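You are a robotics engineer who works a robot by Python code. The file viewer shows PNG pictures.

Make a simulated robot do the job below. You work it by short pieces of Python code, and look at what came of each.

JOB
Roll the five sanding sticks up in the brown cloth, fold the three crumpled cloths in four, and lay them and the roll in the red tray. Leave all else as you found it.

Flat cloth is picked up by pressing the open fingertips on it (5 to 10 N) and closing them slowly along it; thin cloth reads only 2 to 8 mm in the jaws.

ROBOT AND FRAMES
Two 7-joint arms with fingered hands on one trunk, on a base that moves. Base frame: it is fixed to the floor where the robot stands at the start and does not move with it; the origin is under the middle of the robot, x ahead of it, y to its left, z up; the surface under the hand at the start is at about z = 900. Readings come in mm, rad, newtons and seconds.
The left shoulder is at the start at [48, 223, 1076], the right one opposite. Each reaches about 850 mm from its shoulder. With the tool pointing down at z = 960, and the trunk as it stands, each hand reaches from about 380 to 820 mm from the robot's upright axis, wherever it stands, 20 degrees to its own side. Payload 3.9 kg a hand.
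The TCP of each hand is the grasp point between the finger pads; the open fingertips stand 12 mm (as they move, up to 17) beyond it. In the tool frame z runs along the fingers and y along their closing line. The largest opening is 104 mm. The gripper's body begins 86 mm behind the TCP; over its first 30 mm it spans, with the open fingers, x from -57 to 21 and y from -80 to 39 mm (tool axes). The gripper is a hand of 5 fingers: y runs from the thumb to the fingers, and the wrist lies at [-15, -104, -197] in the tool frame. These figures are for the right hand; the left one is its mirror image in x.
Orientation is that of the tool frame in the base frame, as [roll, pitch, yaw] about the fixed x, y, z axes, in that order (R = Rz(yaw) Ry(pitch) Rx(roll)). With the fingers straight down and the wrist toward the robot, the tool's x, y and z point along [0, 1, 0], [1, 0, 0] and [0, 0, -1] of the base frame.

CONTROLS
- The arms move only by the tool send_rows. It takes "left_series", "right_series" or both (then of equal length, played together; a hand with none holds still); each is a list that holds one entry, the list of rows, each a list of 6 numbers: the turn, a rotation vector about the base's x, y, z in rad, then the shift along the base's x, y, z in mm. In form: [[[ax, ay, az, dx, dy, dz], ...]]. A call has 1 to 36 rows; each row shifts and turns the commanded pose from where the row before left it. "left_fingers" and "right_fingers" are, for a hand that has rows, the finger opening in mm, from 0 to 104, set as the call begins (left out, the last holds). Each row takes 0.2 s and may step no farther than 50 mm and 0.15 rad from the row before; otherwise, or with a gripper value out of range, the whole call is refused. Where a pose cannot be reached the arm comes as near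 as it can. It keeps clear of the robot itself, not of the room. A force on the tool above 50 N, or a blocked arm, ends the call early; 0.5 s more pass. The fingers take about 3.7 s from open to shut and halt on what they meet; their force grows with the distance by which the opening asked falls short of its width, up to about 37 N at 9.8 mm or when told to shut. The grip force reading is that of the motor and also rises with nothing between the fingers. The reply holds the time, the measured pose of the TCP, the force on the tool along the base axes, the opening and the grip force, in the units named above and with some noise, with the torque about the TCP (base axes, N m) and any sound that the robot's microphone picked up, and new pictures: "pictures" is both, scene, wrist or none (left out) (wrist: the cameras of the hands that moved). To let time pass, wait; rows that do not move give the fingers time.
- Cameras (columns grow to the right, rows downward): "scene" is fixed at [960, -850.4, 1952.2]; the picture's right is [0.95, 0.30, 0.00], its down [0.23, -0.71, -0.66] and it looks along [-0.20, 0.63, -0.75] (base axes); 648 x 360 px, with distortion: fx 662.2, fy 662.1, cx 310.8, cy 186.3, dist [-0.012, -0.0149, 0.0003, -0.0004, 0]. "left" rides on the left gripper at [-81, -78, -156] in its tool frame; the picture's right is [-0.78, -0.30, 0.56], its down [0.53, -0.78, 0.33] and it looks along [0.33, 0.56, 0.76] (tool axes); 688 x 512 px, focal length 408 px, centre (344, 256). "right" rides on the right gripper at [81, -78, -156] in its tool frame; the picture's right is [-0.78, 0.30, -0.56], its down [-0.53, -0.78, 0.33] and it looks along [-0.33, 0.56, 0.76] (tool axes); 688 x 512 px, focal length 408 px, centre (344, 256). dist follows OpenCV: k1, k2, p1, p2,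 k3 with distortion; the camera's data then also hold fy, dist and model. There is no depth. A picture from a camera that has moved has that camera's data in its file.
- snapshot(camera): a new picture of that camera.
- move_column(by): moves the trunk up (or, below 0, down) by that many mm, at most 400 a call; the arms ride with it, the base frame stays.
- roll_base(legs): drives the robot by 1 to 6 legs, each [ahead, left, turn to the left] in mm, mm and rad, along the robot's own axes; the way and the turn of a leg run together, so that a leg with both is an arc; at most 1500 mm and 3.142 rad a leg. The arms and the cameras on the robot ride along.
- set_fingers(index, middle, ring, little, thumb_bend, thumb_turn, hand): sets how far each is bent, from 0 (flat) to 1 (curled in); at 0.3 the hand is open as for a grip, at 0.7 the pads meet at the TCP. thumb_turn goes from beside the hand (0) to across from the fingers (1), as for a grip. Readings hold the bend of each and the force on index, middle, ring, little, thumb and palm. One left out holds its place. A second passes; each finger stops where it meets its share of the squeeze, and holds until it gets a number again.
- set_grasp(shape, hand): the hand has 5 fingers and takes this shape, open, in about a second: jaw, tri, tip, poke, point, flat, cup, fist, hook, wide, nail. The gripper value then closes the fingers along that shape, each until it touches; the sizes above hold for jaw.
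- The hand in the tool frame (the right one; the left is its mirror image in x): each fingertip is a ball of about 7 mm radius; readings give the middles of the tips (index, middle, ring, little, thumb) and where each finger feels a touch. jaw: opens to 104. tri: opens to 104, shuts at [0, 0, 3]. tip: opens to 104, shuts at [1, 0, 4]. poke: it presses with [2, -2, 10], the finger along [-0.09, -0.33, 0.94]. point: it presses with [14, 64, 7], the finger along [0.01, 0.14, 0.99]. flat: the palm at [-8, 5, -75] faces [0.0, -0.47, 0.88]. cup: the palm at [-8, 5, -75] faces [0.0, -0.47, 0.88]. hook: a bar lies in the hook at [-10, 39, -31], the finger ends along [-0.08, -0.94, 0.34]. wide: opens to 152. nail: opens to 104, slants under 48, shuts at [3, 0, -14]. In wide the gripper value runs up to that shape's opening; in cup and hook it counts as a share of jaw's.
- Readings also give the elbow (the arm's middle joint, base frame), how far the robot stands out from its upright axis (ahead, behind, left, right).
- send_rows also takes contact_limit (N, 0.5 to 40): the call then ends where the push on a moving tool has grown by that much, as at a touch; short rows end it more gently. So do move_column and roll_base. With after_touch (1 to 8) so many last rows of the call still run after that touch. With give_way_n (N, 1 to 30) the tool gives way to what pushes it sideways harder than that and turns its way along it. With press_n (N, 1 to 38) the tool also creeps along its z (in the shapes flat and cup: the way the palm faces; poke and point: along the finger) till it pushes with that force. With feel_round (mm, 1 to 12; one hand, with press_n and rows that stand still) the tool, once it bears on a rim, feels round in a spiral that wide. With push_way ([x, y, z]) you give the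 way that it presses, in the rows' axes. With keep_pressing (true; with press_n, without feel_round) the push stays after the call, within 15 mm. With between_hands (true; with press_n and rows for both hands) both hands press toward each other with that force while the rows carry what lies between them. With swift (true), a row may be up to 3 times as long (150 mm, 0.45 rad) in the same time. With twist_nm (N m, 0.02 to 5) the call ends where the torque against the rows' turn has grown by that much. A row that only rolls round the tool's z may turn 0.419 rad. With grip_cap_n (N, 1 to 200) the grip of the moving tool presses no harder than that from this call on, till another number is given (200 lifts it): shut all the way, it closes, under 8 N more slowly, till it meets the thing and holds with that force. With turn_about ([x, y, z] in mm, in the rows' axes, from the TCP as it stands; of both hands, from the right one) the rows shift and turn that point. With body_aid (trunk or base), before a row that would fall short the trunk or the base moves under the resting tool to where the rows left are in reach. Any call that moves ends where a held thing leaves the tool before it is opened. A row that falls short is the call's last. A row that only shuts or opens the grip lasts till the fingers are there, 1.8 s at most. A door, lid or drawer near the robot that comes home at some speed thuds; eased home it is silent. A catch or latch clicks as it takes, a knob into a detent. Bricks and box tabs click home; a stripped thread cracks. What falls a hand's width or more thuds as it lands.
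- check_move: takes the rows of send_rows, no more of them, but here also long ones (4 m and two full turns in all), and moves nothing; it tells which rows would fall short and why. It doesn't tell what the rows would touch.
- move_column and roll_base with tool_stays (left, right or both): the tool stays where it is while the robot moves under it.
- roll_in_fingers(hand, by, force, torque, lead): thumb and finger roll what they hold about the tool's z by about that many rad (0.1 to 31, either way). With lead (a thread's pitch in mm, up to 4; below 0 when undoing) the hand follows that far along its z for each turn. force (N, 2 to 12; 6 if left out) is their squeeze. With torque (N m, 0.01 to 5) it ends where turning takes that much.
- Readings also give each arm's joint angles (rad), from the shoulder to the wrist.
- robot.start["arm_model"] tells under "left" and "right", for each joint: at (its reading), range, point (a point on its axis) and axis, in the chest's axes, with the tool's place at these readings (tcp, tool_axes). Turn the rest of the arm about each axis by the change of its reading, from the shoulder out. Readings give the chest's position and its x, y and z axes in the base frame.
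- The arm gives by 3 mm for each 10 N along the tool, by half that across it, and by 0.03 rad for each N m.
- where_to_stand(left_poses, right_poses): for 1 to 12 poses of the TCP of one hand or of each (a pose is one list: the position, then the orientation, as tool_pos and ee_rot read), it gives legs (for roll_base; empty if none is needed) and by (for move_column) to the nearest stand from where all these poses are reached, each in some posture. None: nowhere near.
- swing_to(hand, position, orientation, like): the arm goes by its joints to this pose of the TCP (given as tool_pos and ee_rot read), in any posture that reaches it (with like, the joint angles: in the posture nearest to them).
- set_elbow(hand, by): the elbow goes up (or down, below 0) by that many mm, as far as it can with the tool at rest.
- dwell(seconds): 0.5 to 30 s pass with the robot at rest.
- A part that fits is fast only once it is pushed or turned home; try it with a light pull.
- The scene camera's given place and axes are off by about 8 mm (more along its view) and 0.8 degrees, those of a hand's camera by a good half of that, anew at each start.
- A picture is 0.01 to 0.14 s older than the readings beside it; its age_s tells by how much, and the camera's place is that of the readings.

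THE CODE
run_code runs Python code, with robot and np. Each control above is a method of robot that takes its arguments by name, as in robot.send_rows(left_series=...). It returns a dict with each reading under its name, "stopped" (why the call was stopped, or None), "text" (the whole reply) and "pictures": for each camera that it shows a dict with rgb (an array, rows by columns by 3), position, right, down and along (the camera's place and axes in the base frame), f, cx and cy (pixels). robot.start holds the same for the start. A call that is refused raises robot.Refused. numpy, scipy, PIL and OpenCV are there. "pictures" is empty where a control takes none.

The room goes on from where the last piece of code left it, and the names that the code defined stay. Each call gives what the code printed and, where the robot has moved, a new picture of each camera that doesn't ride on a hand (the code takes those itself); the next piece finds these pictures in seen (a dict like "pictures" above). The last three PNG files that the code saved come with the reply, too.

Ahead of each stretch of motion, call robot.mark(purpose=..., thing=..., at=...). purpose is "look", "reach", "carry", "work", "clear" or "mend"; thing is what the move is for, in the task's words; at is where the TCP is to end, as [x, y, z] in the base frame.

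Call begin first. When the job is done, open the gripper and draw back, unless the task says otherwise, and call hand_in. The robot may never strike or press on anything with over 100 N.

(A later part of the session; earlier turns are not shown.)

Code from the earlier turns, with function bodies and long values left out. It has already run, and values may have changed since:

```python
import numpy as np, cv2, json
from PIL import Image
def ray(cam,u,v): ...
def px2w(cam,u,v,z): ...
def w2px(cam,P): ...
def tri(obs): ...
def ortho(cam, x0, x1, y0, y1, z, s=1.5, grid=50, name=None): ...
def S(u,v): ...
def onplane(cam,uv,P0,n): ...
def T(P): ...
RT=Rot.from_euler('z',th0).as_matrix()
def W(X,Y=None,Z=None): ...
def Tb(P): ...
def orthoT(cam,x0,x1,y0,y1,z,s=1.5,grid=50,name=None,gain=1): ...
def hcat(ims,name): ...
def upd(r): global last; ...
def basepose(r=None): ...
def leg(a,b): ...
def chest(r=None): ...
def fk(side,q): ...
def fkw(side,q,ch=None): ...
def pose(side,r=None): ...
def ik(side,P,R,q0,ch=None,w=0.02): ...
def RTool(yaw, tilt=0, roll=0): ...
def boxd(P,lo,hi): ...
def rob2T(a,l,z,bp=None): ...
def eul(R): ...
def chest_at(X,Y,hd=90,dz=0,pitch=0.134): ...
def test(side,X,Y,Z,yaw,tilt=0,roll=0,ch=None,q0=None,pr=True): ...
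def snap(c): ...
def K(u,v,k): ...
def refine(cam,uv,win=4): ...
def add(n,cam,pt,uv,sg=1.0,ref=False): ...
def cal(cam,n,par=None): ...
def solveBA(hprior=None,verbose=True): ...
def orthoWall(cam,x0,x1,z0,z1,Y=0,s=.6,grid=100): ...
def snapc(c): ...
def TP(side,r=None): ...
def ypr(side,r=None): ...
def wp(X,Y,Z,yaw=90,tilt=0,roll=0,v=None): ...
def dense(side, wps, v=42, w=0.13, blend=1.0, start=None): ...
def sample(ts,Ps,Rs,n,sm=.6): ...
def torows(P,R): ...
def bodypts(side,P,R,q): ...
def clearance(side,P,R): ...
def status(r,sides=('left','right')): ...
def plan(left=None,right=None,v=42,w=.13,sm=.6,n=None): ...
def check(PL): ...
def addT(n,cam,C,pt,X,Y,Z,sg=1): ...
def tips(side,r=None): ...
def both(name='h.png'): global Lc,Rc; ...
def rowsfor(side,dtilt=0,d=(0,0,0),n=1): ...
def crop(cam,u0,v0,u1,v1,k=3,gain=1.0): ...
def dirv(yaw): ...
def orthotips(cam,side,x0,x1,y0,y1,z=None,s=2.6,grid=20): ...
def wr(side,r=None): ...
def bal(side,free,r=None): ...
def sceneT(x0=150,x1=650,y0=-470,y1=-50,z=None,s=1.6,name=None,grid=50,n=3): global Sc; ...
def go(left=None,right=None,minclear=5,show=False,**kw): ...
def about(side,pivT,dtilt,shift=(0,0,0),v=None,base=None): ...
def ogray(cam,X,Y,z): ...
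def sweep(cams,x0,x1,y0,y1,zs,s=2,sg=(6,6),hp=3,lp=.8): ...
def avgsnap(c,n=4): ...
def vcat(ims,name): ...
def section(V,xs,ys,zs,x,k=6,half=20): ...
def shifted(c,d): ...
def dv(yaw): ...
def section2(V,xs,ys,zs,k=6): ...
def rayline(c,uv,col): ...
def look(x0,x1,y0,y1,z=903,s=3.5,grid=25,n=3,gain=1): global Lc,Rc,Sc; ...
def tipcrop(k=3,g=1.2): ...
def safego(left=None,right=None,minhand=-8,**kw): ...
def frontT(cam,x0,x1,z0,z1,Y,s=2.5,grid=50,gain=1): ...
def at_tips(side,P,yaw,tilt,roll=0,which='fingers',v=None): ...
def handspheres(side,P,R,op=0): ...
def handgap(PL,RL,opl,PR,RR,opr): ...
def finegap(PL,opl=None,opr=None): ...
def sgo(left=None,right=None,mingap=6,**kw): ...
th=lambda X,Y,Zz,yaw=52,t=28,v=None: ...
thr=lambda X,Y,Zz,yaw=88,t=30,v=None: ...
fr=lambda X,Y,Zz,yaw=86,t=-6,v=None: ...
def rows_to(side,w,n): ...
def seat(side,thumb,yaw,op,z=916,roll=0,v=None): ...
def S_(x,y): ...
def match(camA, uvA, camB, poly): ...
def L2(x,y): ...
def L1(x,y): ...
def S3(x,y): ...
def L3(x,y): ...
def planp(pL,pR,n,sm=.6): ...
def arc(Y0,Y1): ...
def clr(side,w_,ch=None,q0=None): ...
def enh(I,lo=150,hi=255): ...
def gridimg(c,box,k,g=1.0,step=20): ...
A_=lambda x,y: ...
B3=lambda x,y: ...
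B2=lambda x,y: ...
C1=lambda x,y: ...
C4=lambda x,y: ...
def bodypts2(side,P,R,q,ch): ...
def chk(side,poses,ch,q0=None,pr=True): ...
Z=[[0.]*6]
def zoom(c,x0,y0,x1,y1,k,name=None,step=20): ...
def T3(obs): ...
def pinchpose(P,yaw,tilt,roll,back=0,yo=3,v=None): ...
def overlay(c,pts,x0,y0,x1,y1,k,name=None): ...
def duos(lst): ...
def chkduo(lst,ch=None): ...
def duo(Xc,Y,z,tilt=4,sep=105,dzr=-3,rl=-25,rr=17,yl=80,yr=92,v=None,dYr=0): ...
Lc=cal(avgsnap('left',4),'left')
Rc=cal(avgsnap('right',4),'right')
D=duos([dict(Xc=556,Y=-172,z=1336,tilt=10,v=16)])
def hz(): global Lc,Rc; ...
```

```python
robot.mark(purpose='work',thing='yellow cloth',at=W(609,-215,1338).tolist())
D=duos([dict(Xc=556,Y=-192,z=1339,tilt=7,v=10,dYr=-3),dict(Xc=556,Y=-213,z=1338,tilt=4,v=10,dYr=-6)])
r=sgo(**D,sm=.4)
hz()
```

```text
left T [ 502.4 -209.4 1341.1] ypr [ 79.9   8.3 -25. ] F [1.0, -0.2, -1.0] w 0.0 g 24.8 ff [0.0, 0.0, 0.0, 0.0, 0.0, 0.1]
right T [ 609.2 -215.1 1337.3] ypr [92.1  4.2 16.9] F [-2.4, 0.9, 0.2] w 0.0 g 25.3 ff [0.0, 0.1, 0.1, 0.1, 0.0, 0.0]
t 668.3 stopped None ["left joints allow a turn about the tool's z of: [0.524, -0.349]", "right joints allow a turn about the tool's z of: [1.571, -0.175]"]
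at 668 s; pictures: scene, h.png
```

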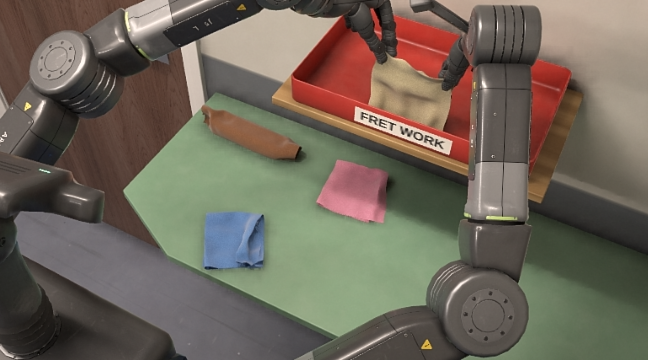

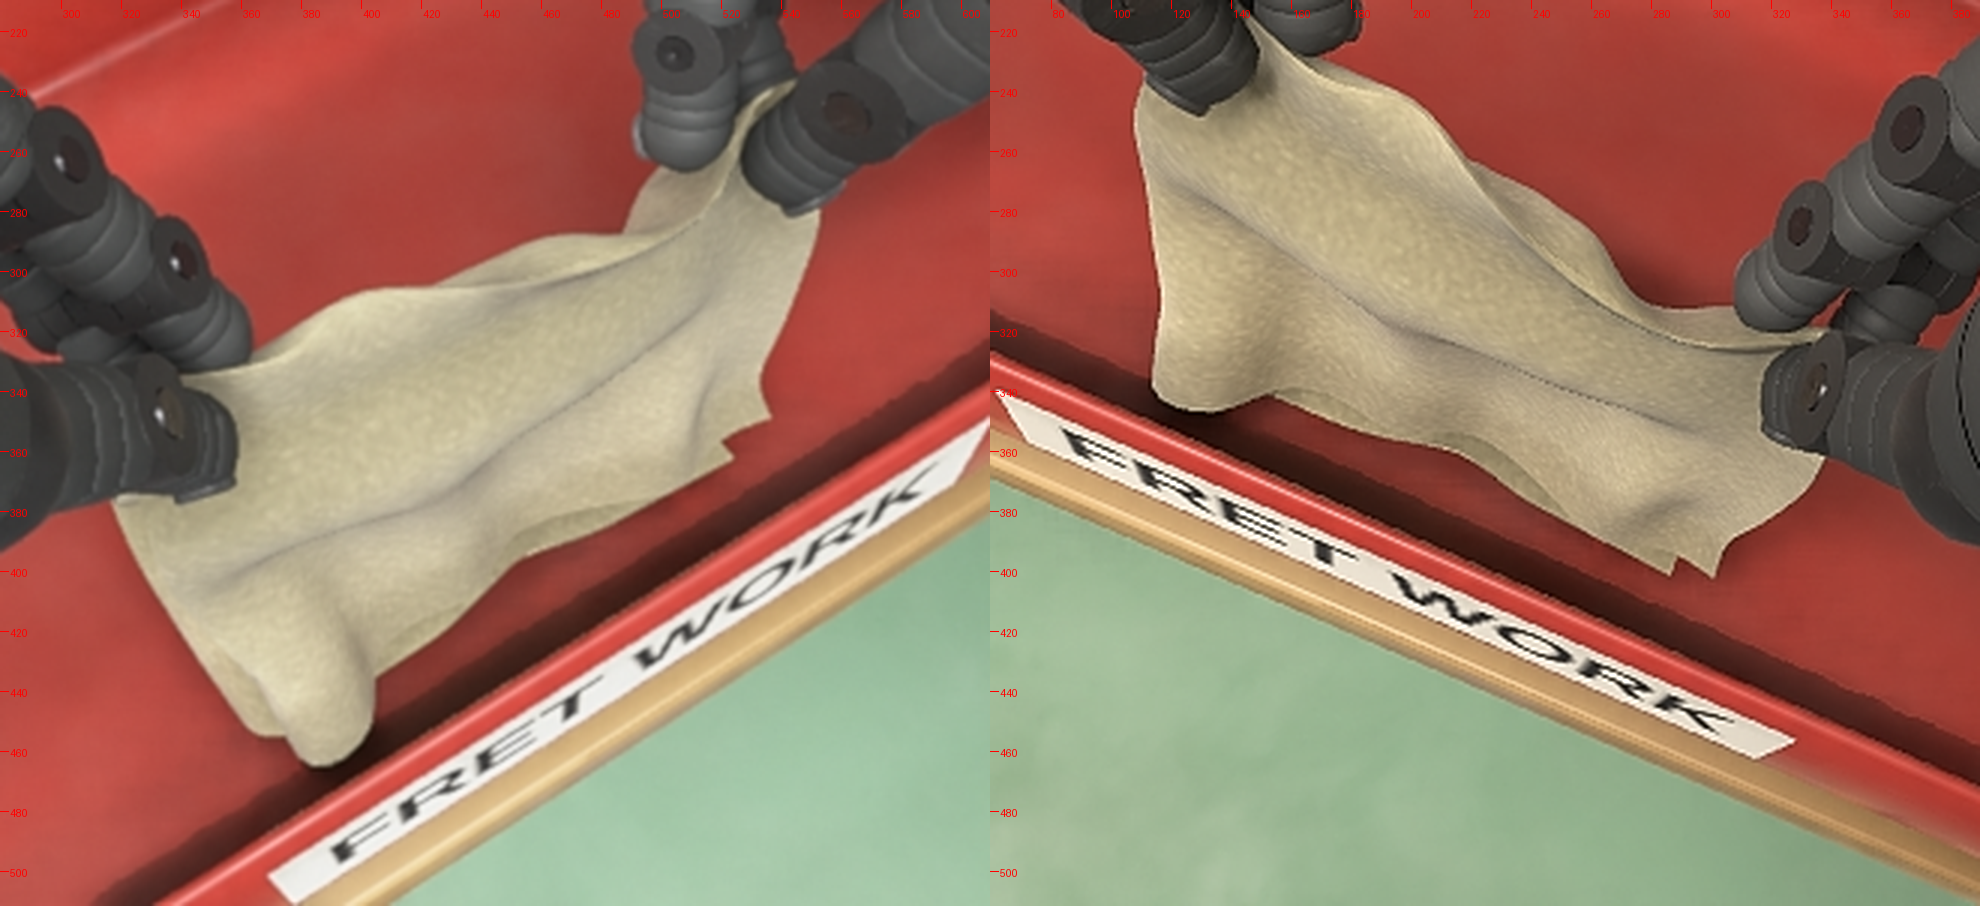

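```python
print('top open',T3([(Lc,536,349),(Rc,301,402)]),'\nthird',T3([(Lc,524,362),(Rc,287,401)]),'\ntop closed',T3([(Lc,385,464),(Rc,122,346)]))
for u,v in ((152,341),(215,361),(287,401)): print(Tb(px2w(Rc,u,v,1222)).round())
D=duos([dict(Xc=556,Y=-211,z=1322,tilt=4,v=8,dYr=-6,dzr=-5),dict(Xc=556,Y=-200,z=1305,tilt=3,v=8,dYr=-6,dzr=-5)])
r=sgo(**D,sm=.4)
hz()
```

```text
top open (array([ 621.4, -229.5, 1238.6]), array([2.9, 2.9])) 
third (array([ 613.8, -229.3, 1227.6]), array([3., 3.])) 
top closed (array([ 502.6, -239.1, 1227.4]), array([4.1, 4.1]))
[ 516. -231. 1222.]
[ 558. -226. 1222.]
[ 614. -231. 1222.]
left T [ 502.7 -198.  1307.8] ypr [ 79.9   6.9 -25. ] F [1.1, -0.3, -0.8] w 0.0 g 25.2 ff [0.1, 0.1, 0.1, 0.0, 0.0, 0.0]
right T [ 609.1 -204.1 1304. ] ypr [92.   2.9 17.1] F [-1.7, 0.8, -0.3] w 0.0 g 25.2 ff [0.0, 0.0, 0.0, 0.0, 0.0, 0.0]
t 670.0 stopped None ["left joints allow a turn about the tool's z of: [0.524, -0.349]", "right joints allow a turn about the tool's z of: [1.571, -0.175]"]
at 670 s; pictures: scene, h.png
```

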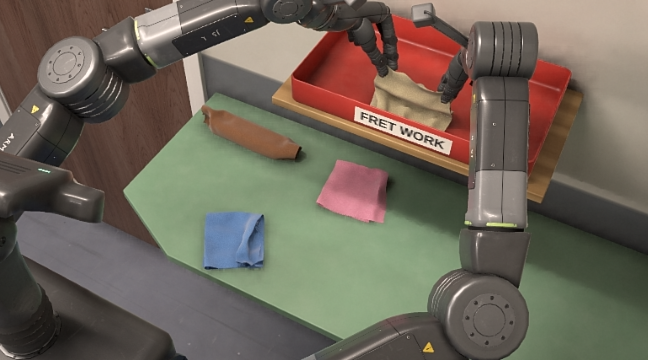

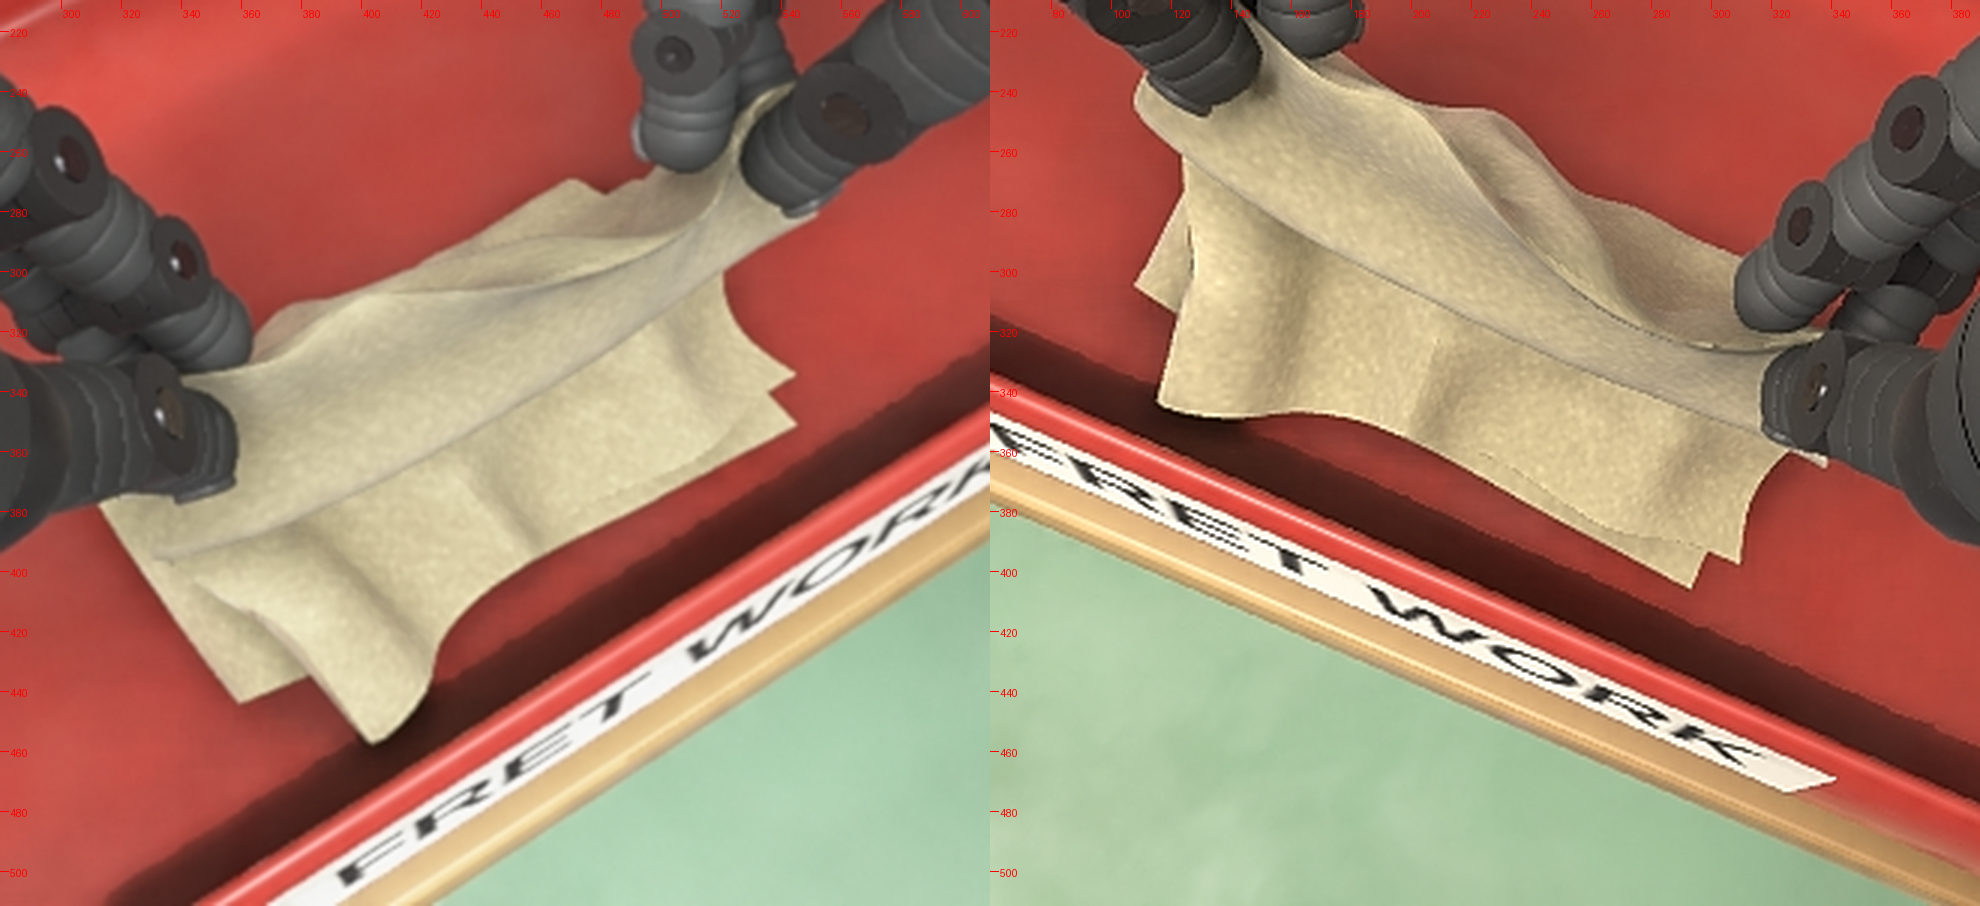

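```python
robot.mark(purpose='carry',thing='yellow cloth',at=W(609,-133,1240).tolist())
D=duos([dict(Xc=556,Y=-178,z=1284,tilt=2,v=14,dYr=-6,dzr=-4),dict(Xc=555,Y=-152,z=1261,tilt=2,v=14,dYr=-6,dzr=-3,sep=107),dict(Xc=554,Y=-131,z=1242,tilt=2,v=10,dYr=-6,dzr=-2,sep=108)])
r=sgo(**D,sm=.4)
look(440,680,-270,-60,z=1224,s=3.8)
sceneT(430,690,-290,-40,z=1224,s=3.5,name='s.png',grid=25,n=5)
```

```text
Traceback (most recent call last):
  File "code274", line 3, in <module>
    r=sgo(**D,sm=.4)
  File "code134", line 22, in sgo
    if 'every row is in reach' not in t: raise RuntimeError(t[:500])
                                         ^^^^^^^^^^^^^^^^^^^^^^^^^^^
RuntimeError: left hand would fall short: row 7, 8 (row 7: the arm is stretched; short by 8.0 mm and 0.0 rad; the last pose is in reach with the trunk moved by 50.0 mm; with body_aid the robot looks for a place from which the rows are in reach)
left fingertips at the last pose, as now bent (base frame): [[850.0, 32.0, 1245.0], [837.0, 38.0, 1236.0], [788.0, 39.0, 1293.0], [776.0, 43.0, 1292.0], [838.0, 23.0, 1240.0]]
right fingertips at the last pose, as now bent (base frame): [[934.0, 9.0, 1241.0], [952.0, 6
at 670 s; pictures: scene
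```

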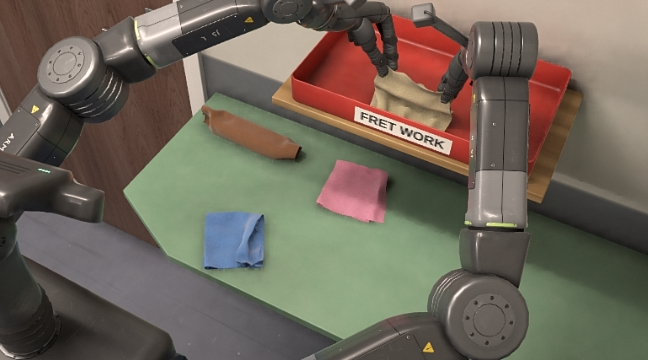

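```python
def duo(Xc,Y,z,tilt=4,sep=105,dzr=-3,rl=-25,rr=17,yl=80,yr=92,v=None,dYr=0,tl=None):
    return pinchpose((Xc-sep/2,Y,z),yl,tilt+4 if tl is None else tl,rl,v=v),pinchpose((Xc+sep/2,Y+dYr,z+dzr),yr,tilt,rr,v=v)
def reach(D):
    PLn=plan(D.get('left'),D.get('right'))
    return robot.check_move(**{s+'_series':[torows(P,R)] for s,(P,R) in PLn.items()})['text'].split('\n')[0][:230]
for Y,z,tl,yl in ((-131,1242,12,80),(-131,1242,16,80),(-100,1232,20,80),(-100,1232,26,80),(-85,1232,28,80),(-85,1232,28,88),(-85,1232,34,80)):
    D=duos([dict(Xc=554,Y=Y,z=z,tilt=6,tl=tl,yl=yl,sep=108)]); print(Y,z,tl,yl,reach(D))
```

```text
-131 1242 12 80 every row is in reach
-131 1242 16 80 every row is in reach
-100 1232 20 80 every row is in reach
-100 1232 26 80 every row is in reach
-85 1232 28 80 every row is in reach
-85 1232 28 88 every row is in reach
-85 1232 34 80 every row is in reach
at 670 s; pictures: scene
```

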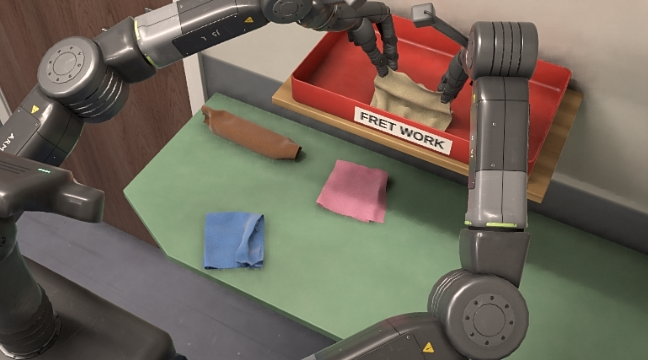

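```python
D=duos([dict(Xc=556,Y=-178,z=1284,tilt=2,tl=8,v=14,dYr=-6,dzr=-4),dict(Xc=555,Y=-152,z=1261,tilt=2,tl=11,v=14,dYr=-6,dzr=-3,sep=107),dict(Xc=554,Y=-131,z=1242,tilt=2,tl=13,v=10,dYr=-6,dzr=-2,sep=108)])
r=sgo(**D,sm=.4)
look(440,680,-270,-60,z=1224,s=3.8)
sceneT(430,690,-290,-40,z=1224,s=3.5,name='s.png',grid=25,n=5)
```

```text
left T [ 499.9 -127.9 1246.2] ypr [ 80.2  12.9 -25.1] F [2.0, -1.0, 0.7] w 0.0 g 24.9 ff [0.0, 0.1, 0.0, 0.1, 0.1, 0.0]
right T [ 608.5 -134.2 1243.3] ypr [92.   2.4 17.1] F [-2.7, 0.7, 0.9] w 0.0 g 24.4 ff [0.1, 0.0, 0.1, 0.0, 0.1, 0.1]
t 672.3 stopped None ["left joints allow a turn about the tool's z of: [0.349, -0.349]", "right joints allow a turn about the tool's z of: [1.047, 0.0]"]
at 672 s; pictures: scene, h.png, o.png, s.png
```

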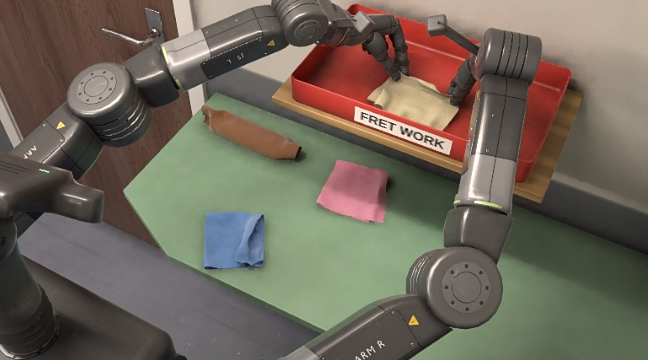

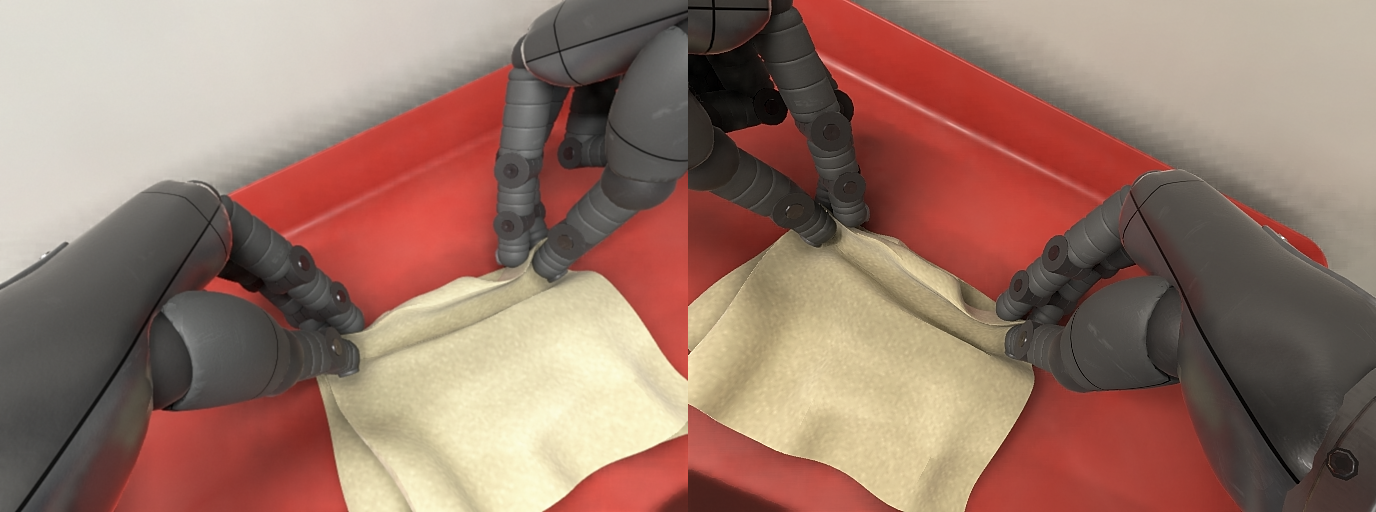

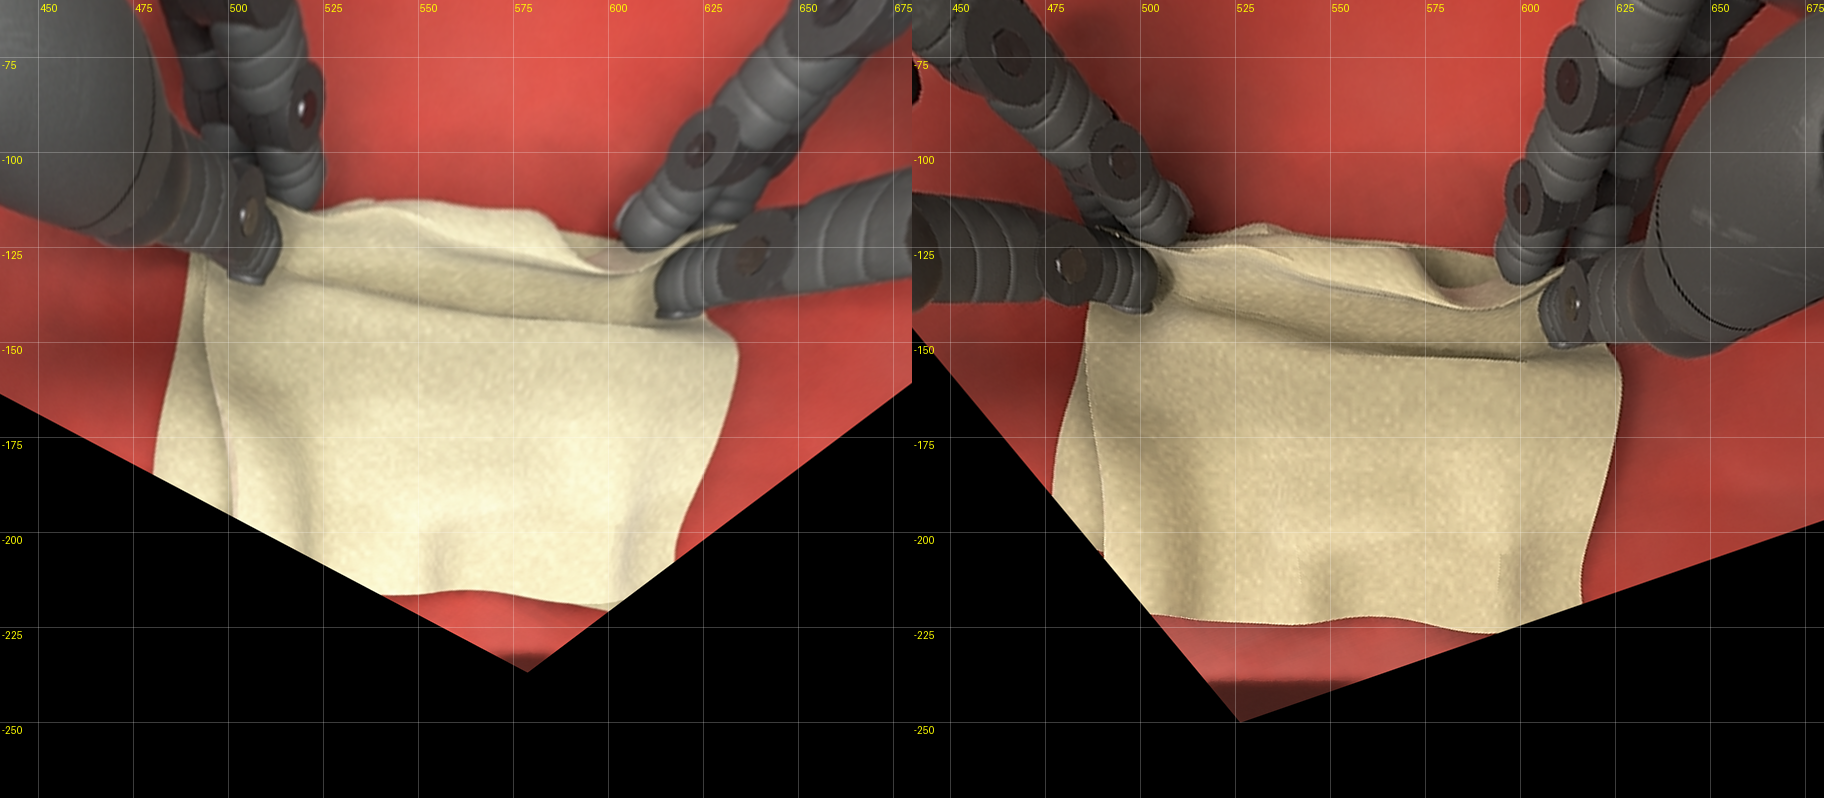

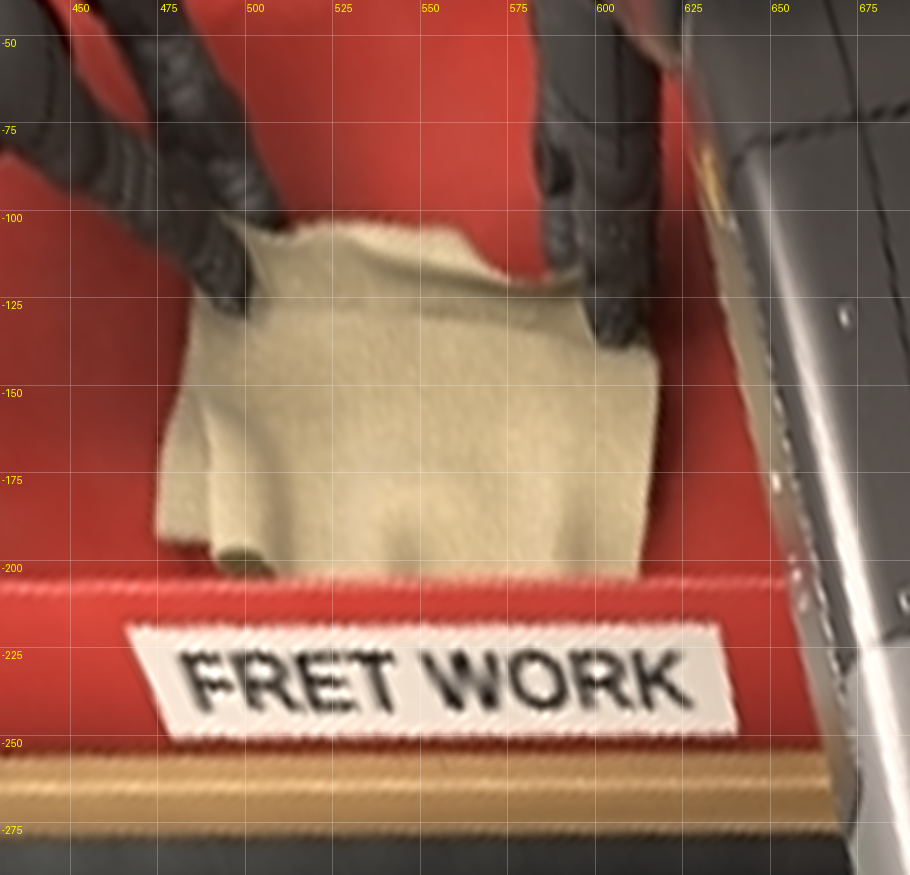

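```python
import cv2
Lc=cal(avgsnap('left',12),'left'); Rc=cal(avgsnap('right',12),'right')
def warpT(c,x0,x1,y0,y1,z,s=2):
    xs=np.arange(x0,x1,1/s); ys=np.arange(y1,y0,-1/s); X,Y=np.meshgrid(xs,ys)
    P=W(0,0,0)+np.stack([X,Y,np.full_like(X,z)],-1)@RT.T
    uv=w2px(c,P).astype(np.float32); g=c['rgb'].astype(np.float32).mean(2)
    return cv2.remap(g,uv[...,0],uv[...,1],cv2.INTER_CUBIC,borderValue=0)
def hmap(A,B,x0,x1,y0,y1,zs,s=2,win=7,off=(0,0)):
    sc=[]
    for z in zs:
        a=warpT(A,x0,x1,y0,y1,z,s); b=warpT(B,x0+off[0],x1+off[0],y0+off[1],y1+off[1],z,s)
        hp=lambda i:cv2.GaussianBlur(i,(0,0),.8)-cv2.GaussianBlur(i,(0,0),3)
        a=np.clip(hp(a),-4,4); b=np.clip(hp(b),-4,4); G=lambda i:cv2.GaussianBlur(i,(0,0),win)
        sc.append(G(a*b)/np.sqrt(G(a*a)*G(b*b)+1e-4))
    sc=np.array(sc); return np.array(zs)[sc.argmax(0)],sc.max(0)
best=None
for oy in range(-9,3):
    Hm,Q=hmap(Lc,Rc,510,610,-215,-150,np.arange(1216,1252,1.5),off=(0,oy)); print(oy,round(float(Q.mean()),3),end='; ')
    if best is None or Q.mean()>best[0]: best=(Q.mean(),oy)
Hm,Q=hmap(Lc,Rc,480,640,-230,-110,np.arange(1214,1262,1.),off=(0,best[1]))
print()
for Y in range(-120,-226,-7): print(Y,[int(Hm[int((-110-Y)*2),int((X-480)*2)]-1200) if Q[int((-110-Y)*2),int((X-480)*2)]>.4 else '..' for X in range(495,626,10)])
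zoom(Lc,290,220,688,512,4,'a.png'); zoom(Rc,0,200,380,512,4,'b.png')
```

```text
-9 0.228; -8 0.257; -7 0.356; -6 0.554; -5 0.383; -4 0.272; -3 0.225; -2 0.218; -1 0.211; 0 0.207; 1 0.2; 2 0.196; 
-120 ['..', '..', '..', '..', '..', 41, 43, 39, 38, 28, '..', '..', '..', '..']
-127 ['..', '..', '..', 39, '..', 44, 44, 39, '..', '..', '..', '..', '..', 23]
-134 ['..', '..', 35, 41, 49, 48, 44, 44, 47, '..', '..', 48, '..', 22]
-141 ['..', '..', 35, 36, 36, '..', 43, 44, 46, '..', 39, 48, '..', '..']
-148 [42, '..', 39, 39, 37, 40, 41, 42, 45, 45, 41, 36, 33, '..']
-155 [42, '..', '..', '..', '..', 44, 44, 44, 44, 43, 42, 38, 36, 36]
-162 ['..', '..', '..', '..', '..', 49, 49, 49, 47, 46, 43, 41, 39, 37]
-169 [42, 40, 37, 36, '..', '..', 47, '..', 46, 44, 42, 40, 38, 36]
-176 [43, 44, '..', 35, 36, 41, 42, '..', 39, 39, 40, 38, 36, 35]
-183 [44, 45, '..', 34, 35, 39, 40, 39, 36, 36, 38, 37, 33, 34]
-190 [45, 47, 44, 34, 35, 40, 41, 39, 35, 35, 37, '..', 31, 31]
-197 [44, 47, '..', 34, 35, 41, 40, 40, 33, 33, 37, '..', 28, '..']
-204 [46, 52, '..', 34, 35, 40, 33, 30, 31, 32, 36, '..', 27, '..']
-211 [49, 55, 61, '..', '..', 38, 33, 30, 30, 31, 35, '..', 15, '..']
-218 ['..', 58, '..', '..', 43, 44, 37, 31, 32, 34, 34, 25, 15, '..']
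-225 ['..', '..', '..', '..', 37, '..', 38, 34, 32, 52, 39, 29, 19, '..']
at 672 s; pictures: a.png, b.png
```

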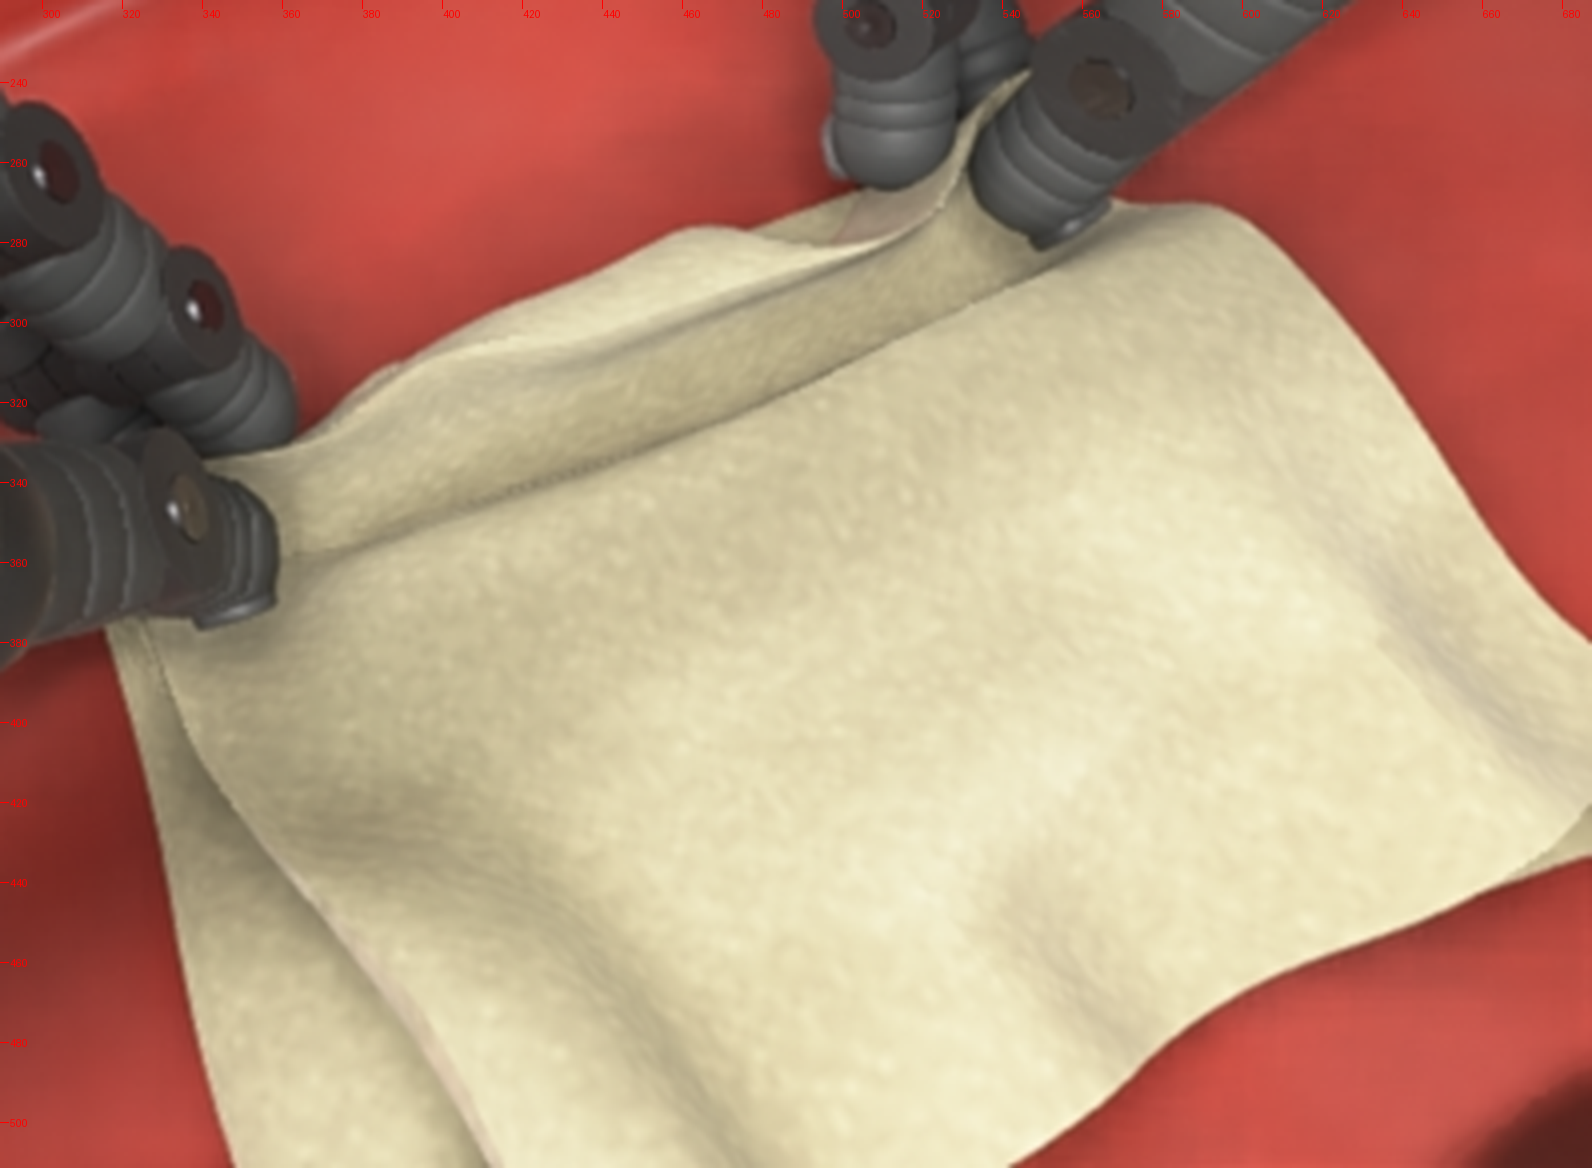

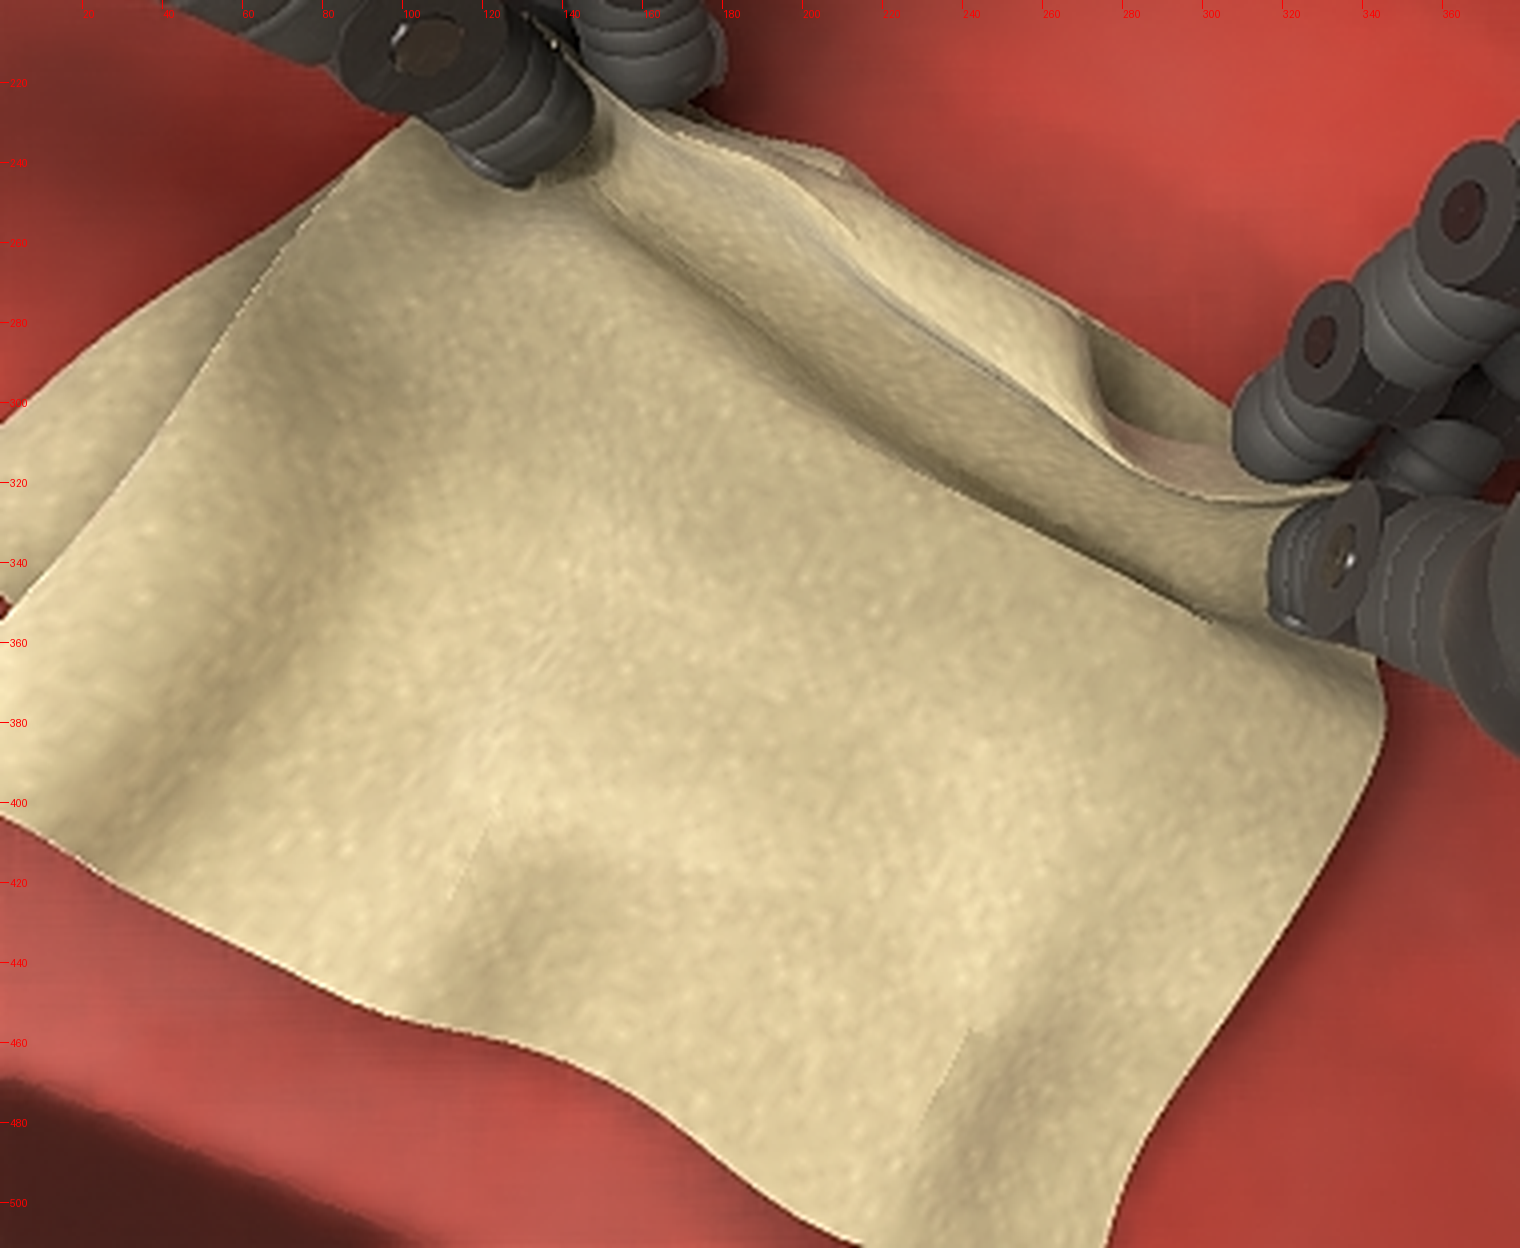

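```python
robot.mark(purpose='clear',thing='yellow cloth',at=W(625,-150,1310).tolist())
r=upd(robot.send_rows(left_series=[Z+rowsfor('left',2,(1,8,2),5)],right_series=[Z+rowsfor('right',0,(0,10,2),5)],left_fingers=30,right_fingers=30)); status(r)
Lw=[wp(497,-120,1268,80,16,-25,v=12),wp(480,-160,1315,80,14,-22)]
Rw=[wp(610,-120,1266,92,4,17,v=12),wp(628,-160,1315,92,6,17)]
r=sgo(left=Lw,right=Rw,v=25,sm=.4)
look(440,680,-270,-60,z=1226,s=3.8)
sceneT(430,690,-290,-40,z=1226,s=3.5,name='s.png',grid=25,n=5)
```

```text
left T [ 499.9 -120.4 1247. ] ypr [ 80.7  14.8 -25.1] F [-0.8, 0.3, -1.3] w 32.2 g 0.1 ff [0.0, 0.0, 0.1, 0.0, 0.0, 0.1]
right T [ 609.4 -124.  1244.5] ypr [92.   2.2 17.1] F [0.1, 0.2, 0.0] w 30.6 g 0.0 ff [0.0, 0.1, 0.1, 0.0, 0.0, 0.1]
t 675.3 stopped None ["left joints allow a turn about the tool's z of: [0.349, -0.349]", "right joints allow a turn about the tool's z of: [1.047, 0.0]"]
left T [ 479.1 -161.1 1315.3] ypr [ 80.2  14.2 -22.4] F [-0.8, 0.4, -1.4] w 32.2 g 0.0 ff [0.0, 0.0, 0.0, 0.1, 0.0, 0.1]
right T [ 628.2 -159.8 1315.3] ypr [92.   6.1 16.9] F [-0.1, -0.1, 0.1] w 30.6 g 0.0 ff [0.1, 0.0, 0.0, 0.1, 0.1, 0.1]
t 677.5 stopped None ["left joints allow a turn about the tool's z of: [0.349, -0.349]", "right joints allow a turn about the tool's z of: [1.222, 0.0]"]
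at 678 s; pictures: scene, h.png, o.png, s.png
```

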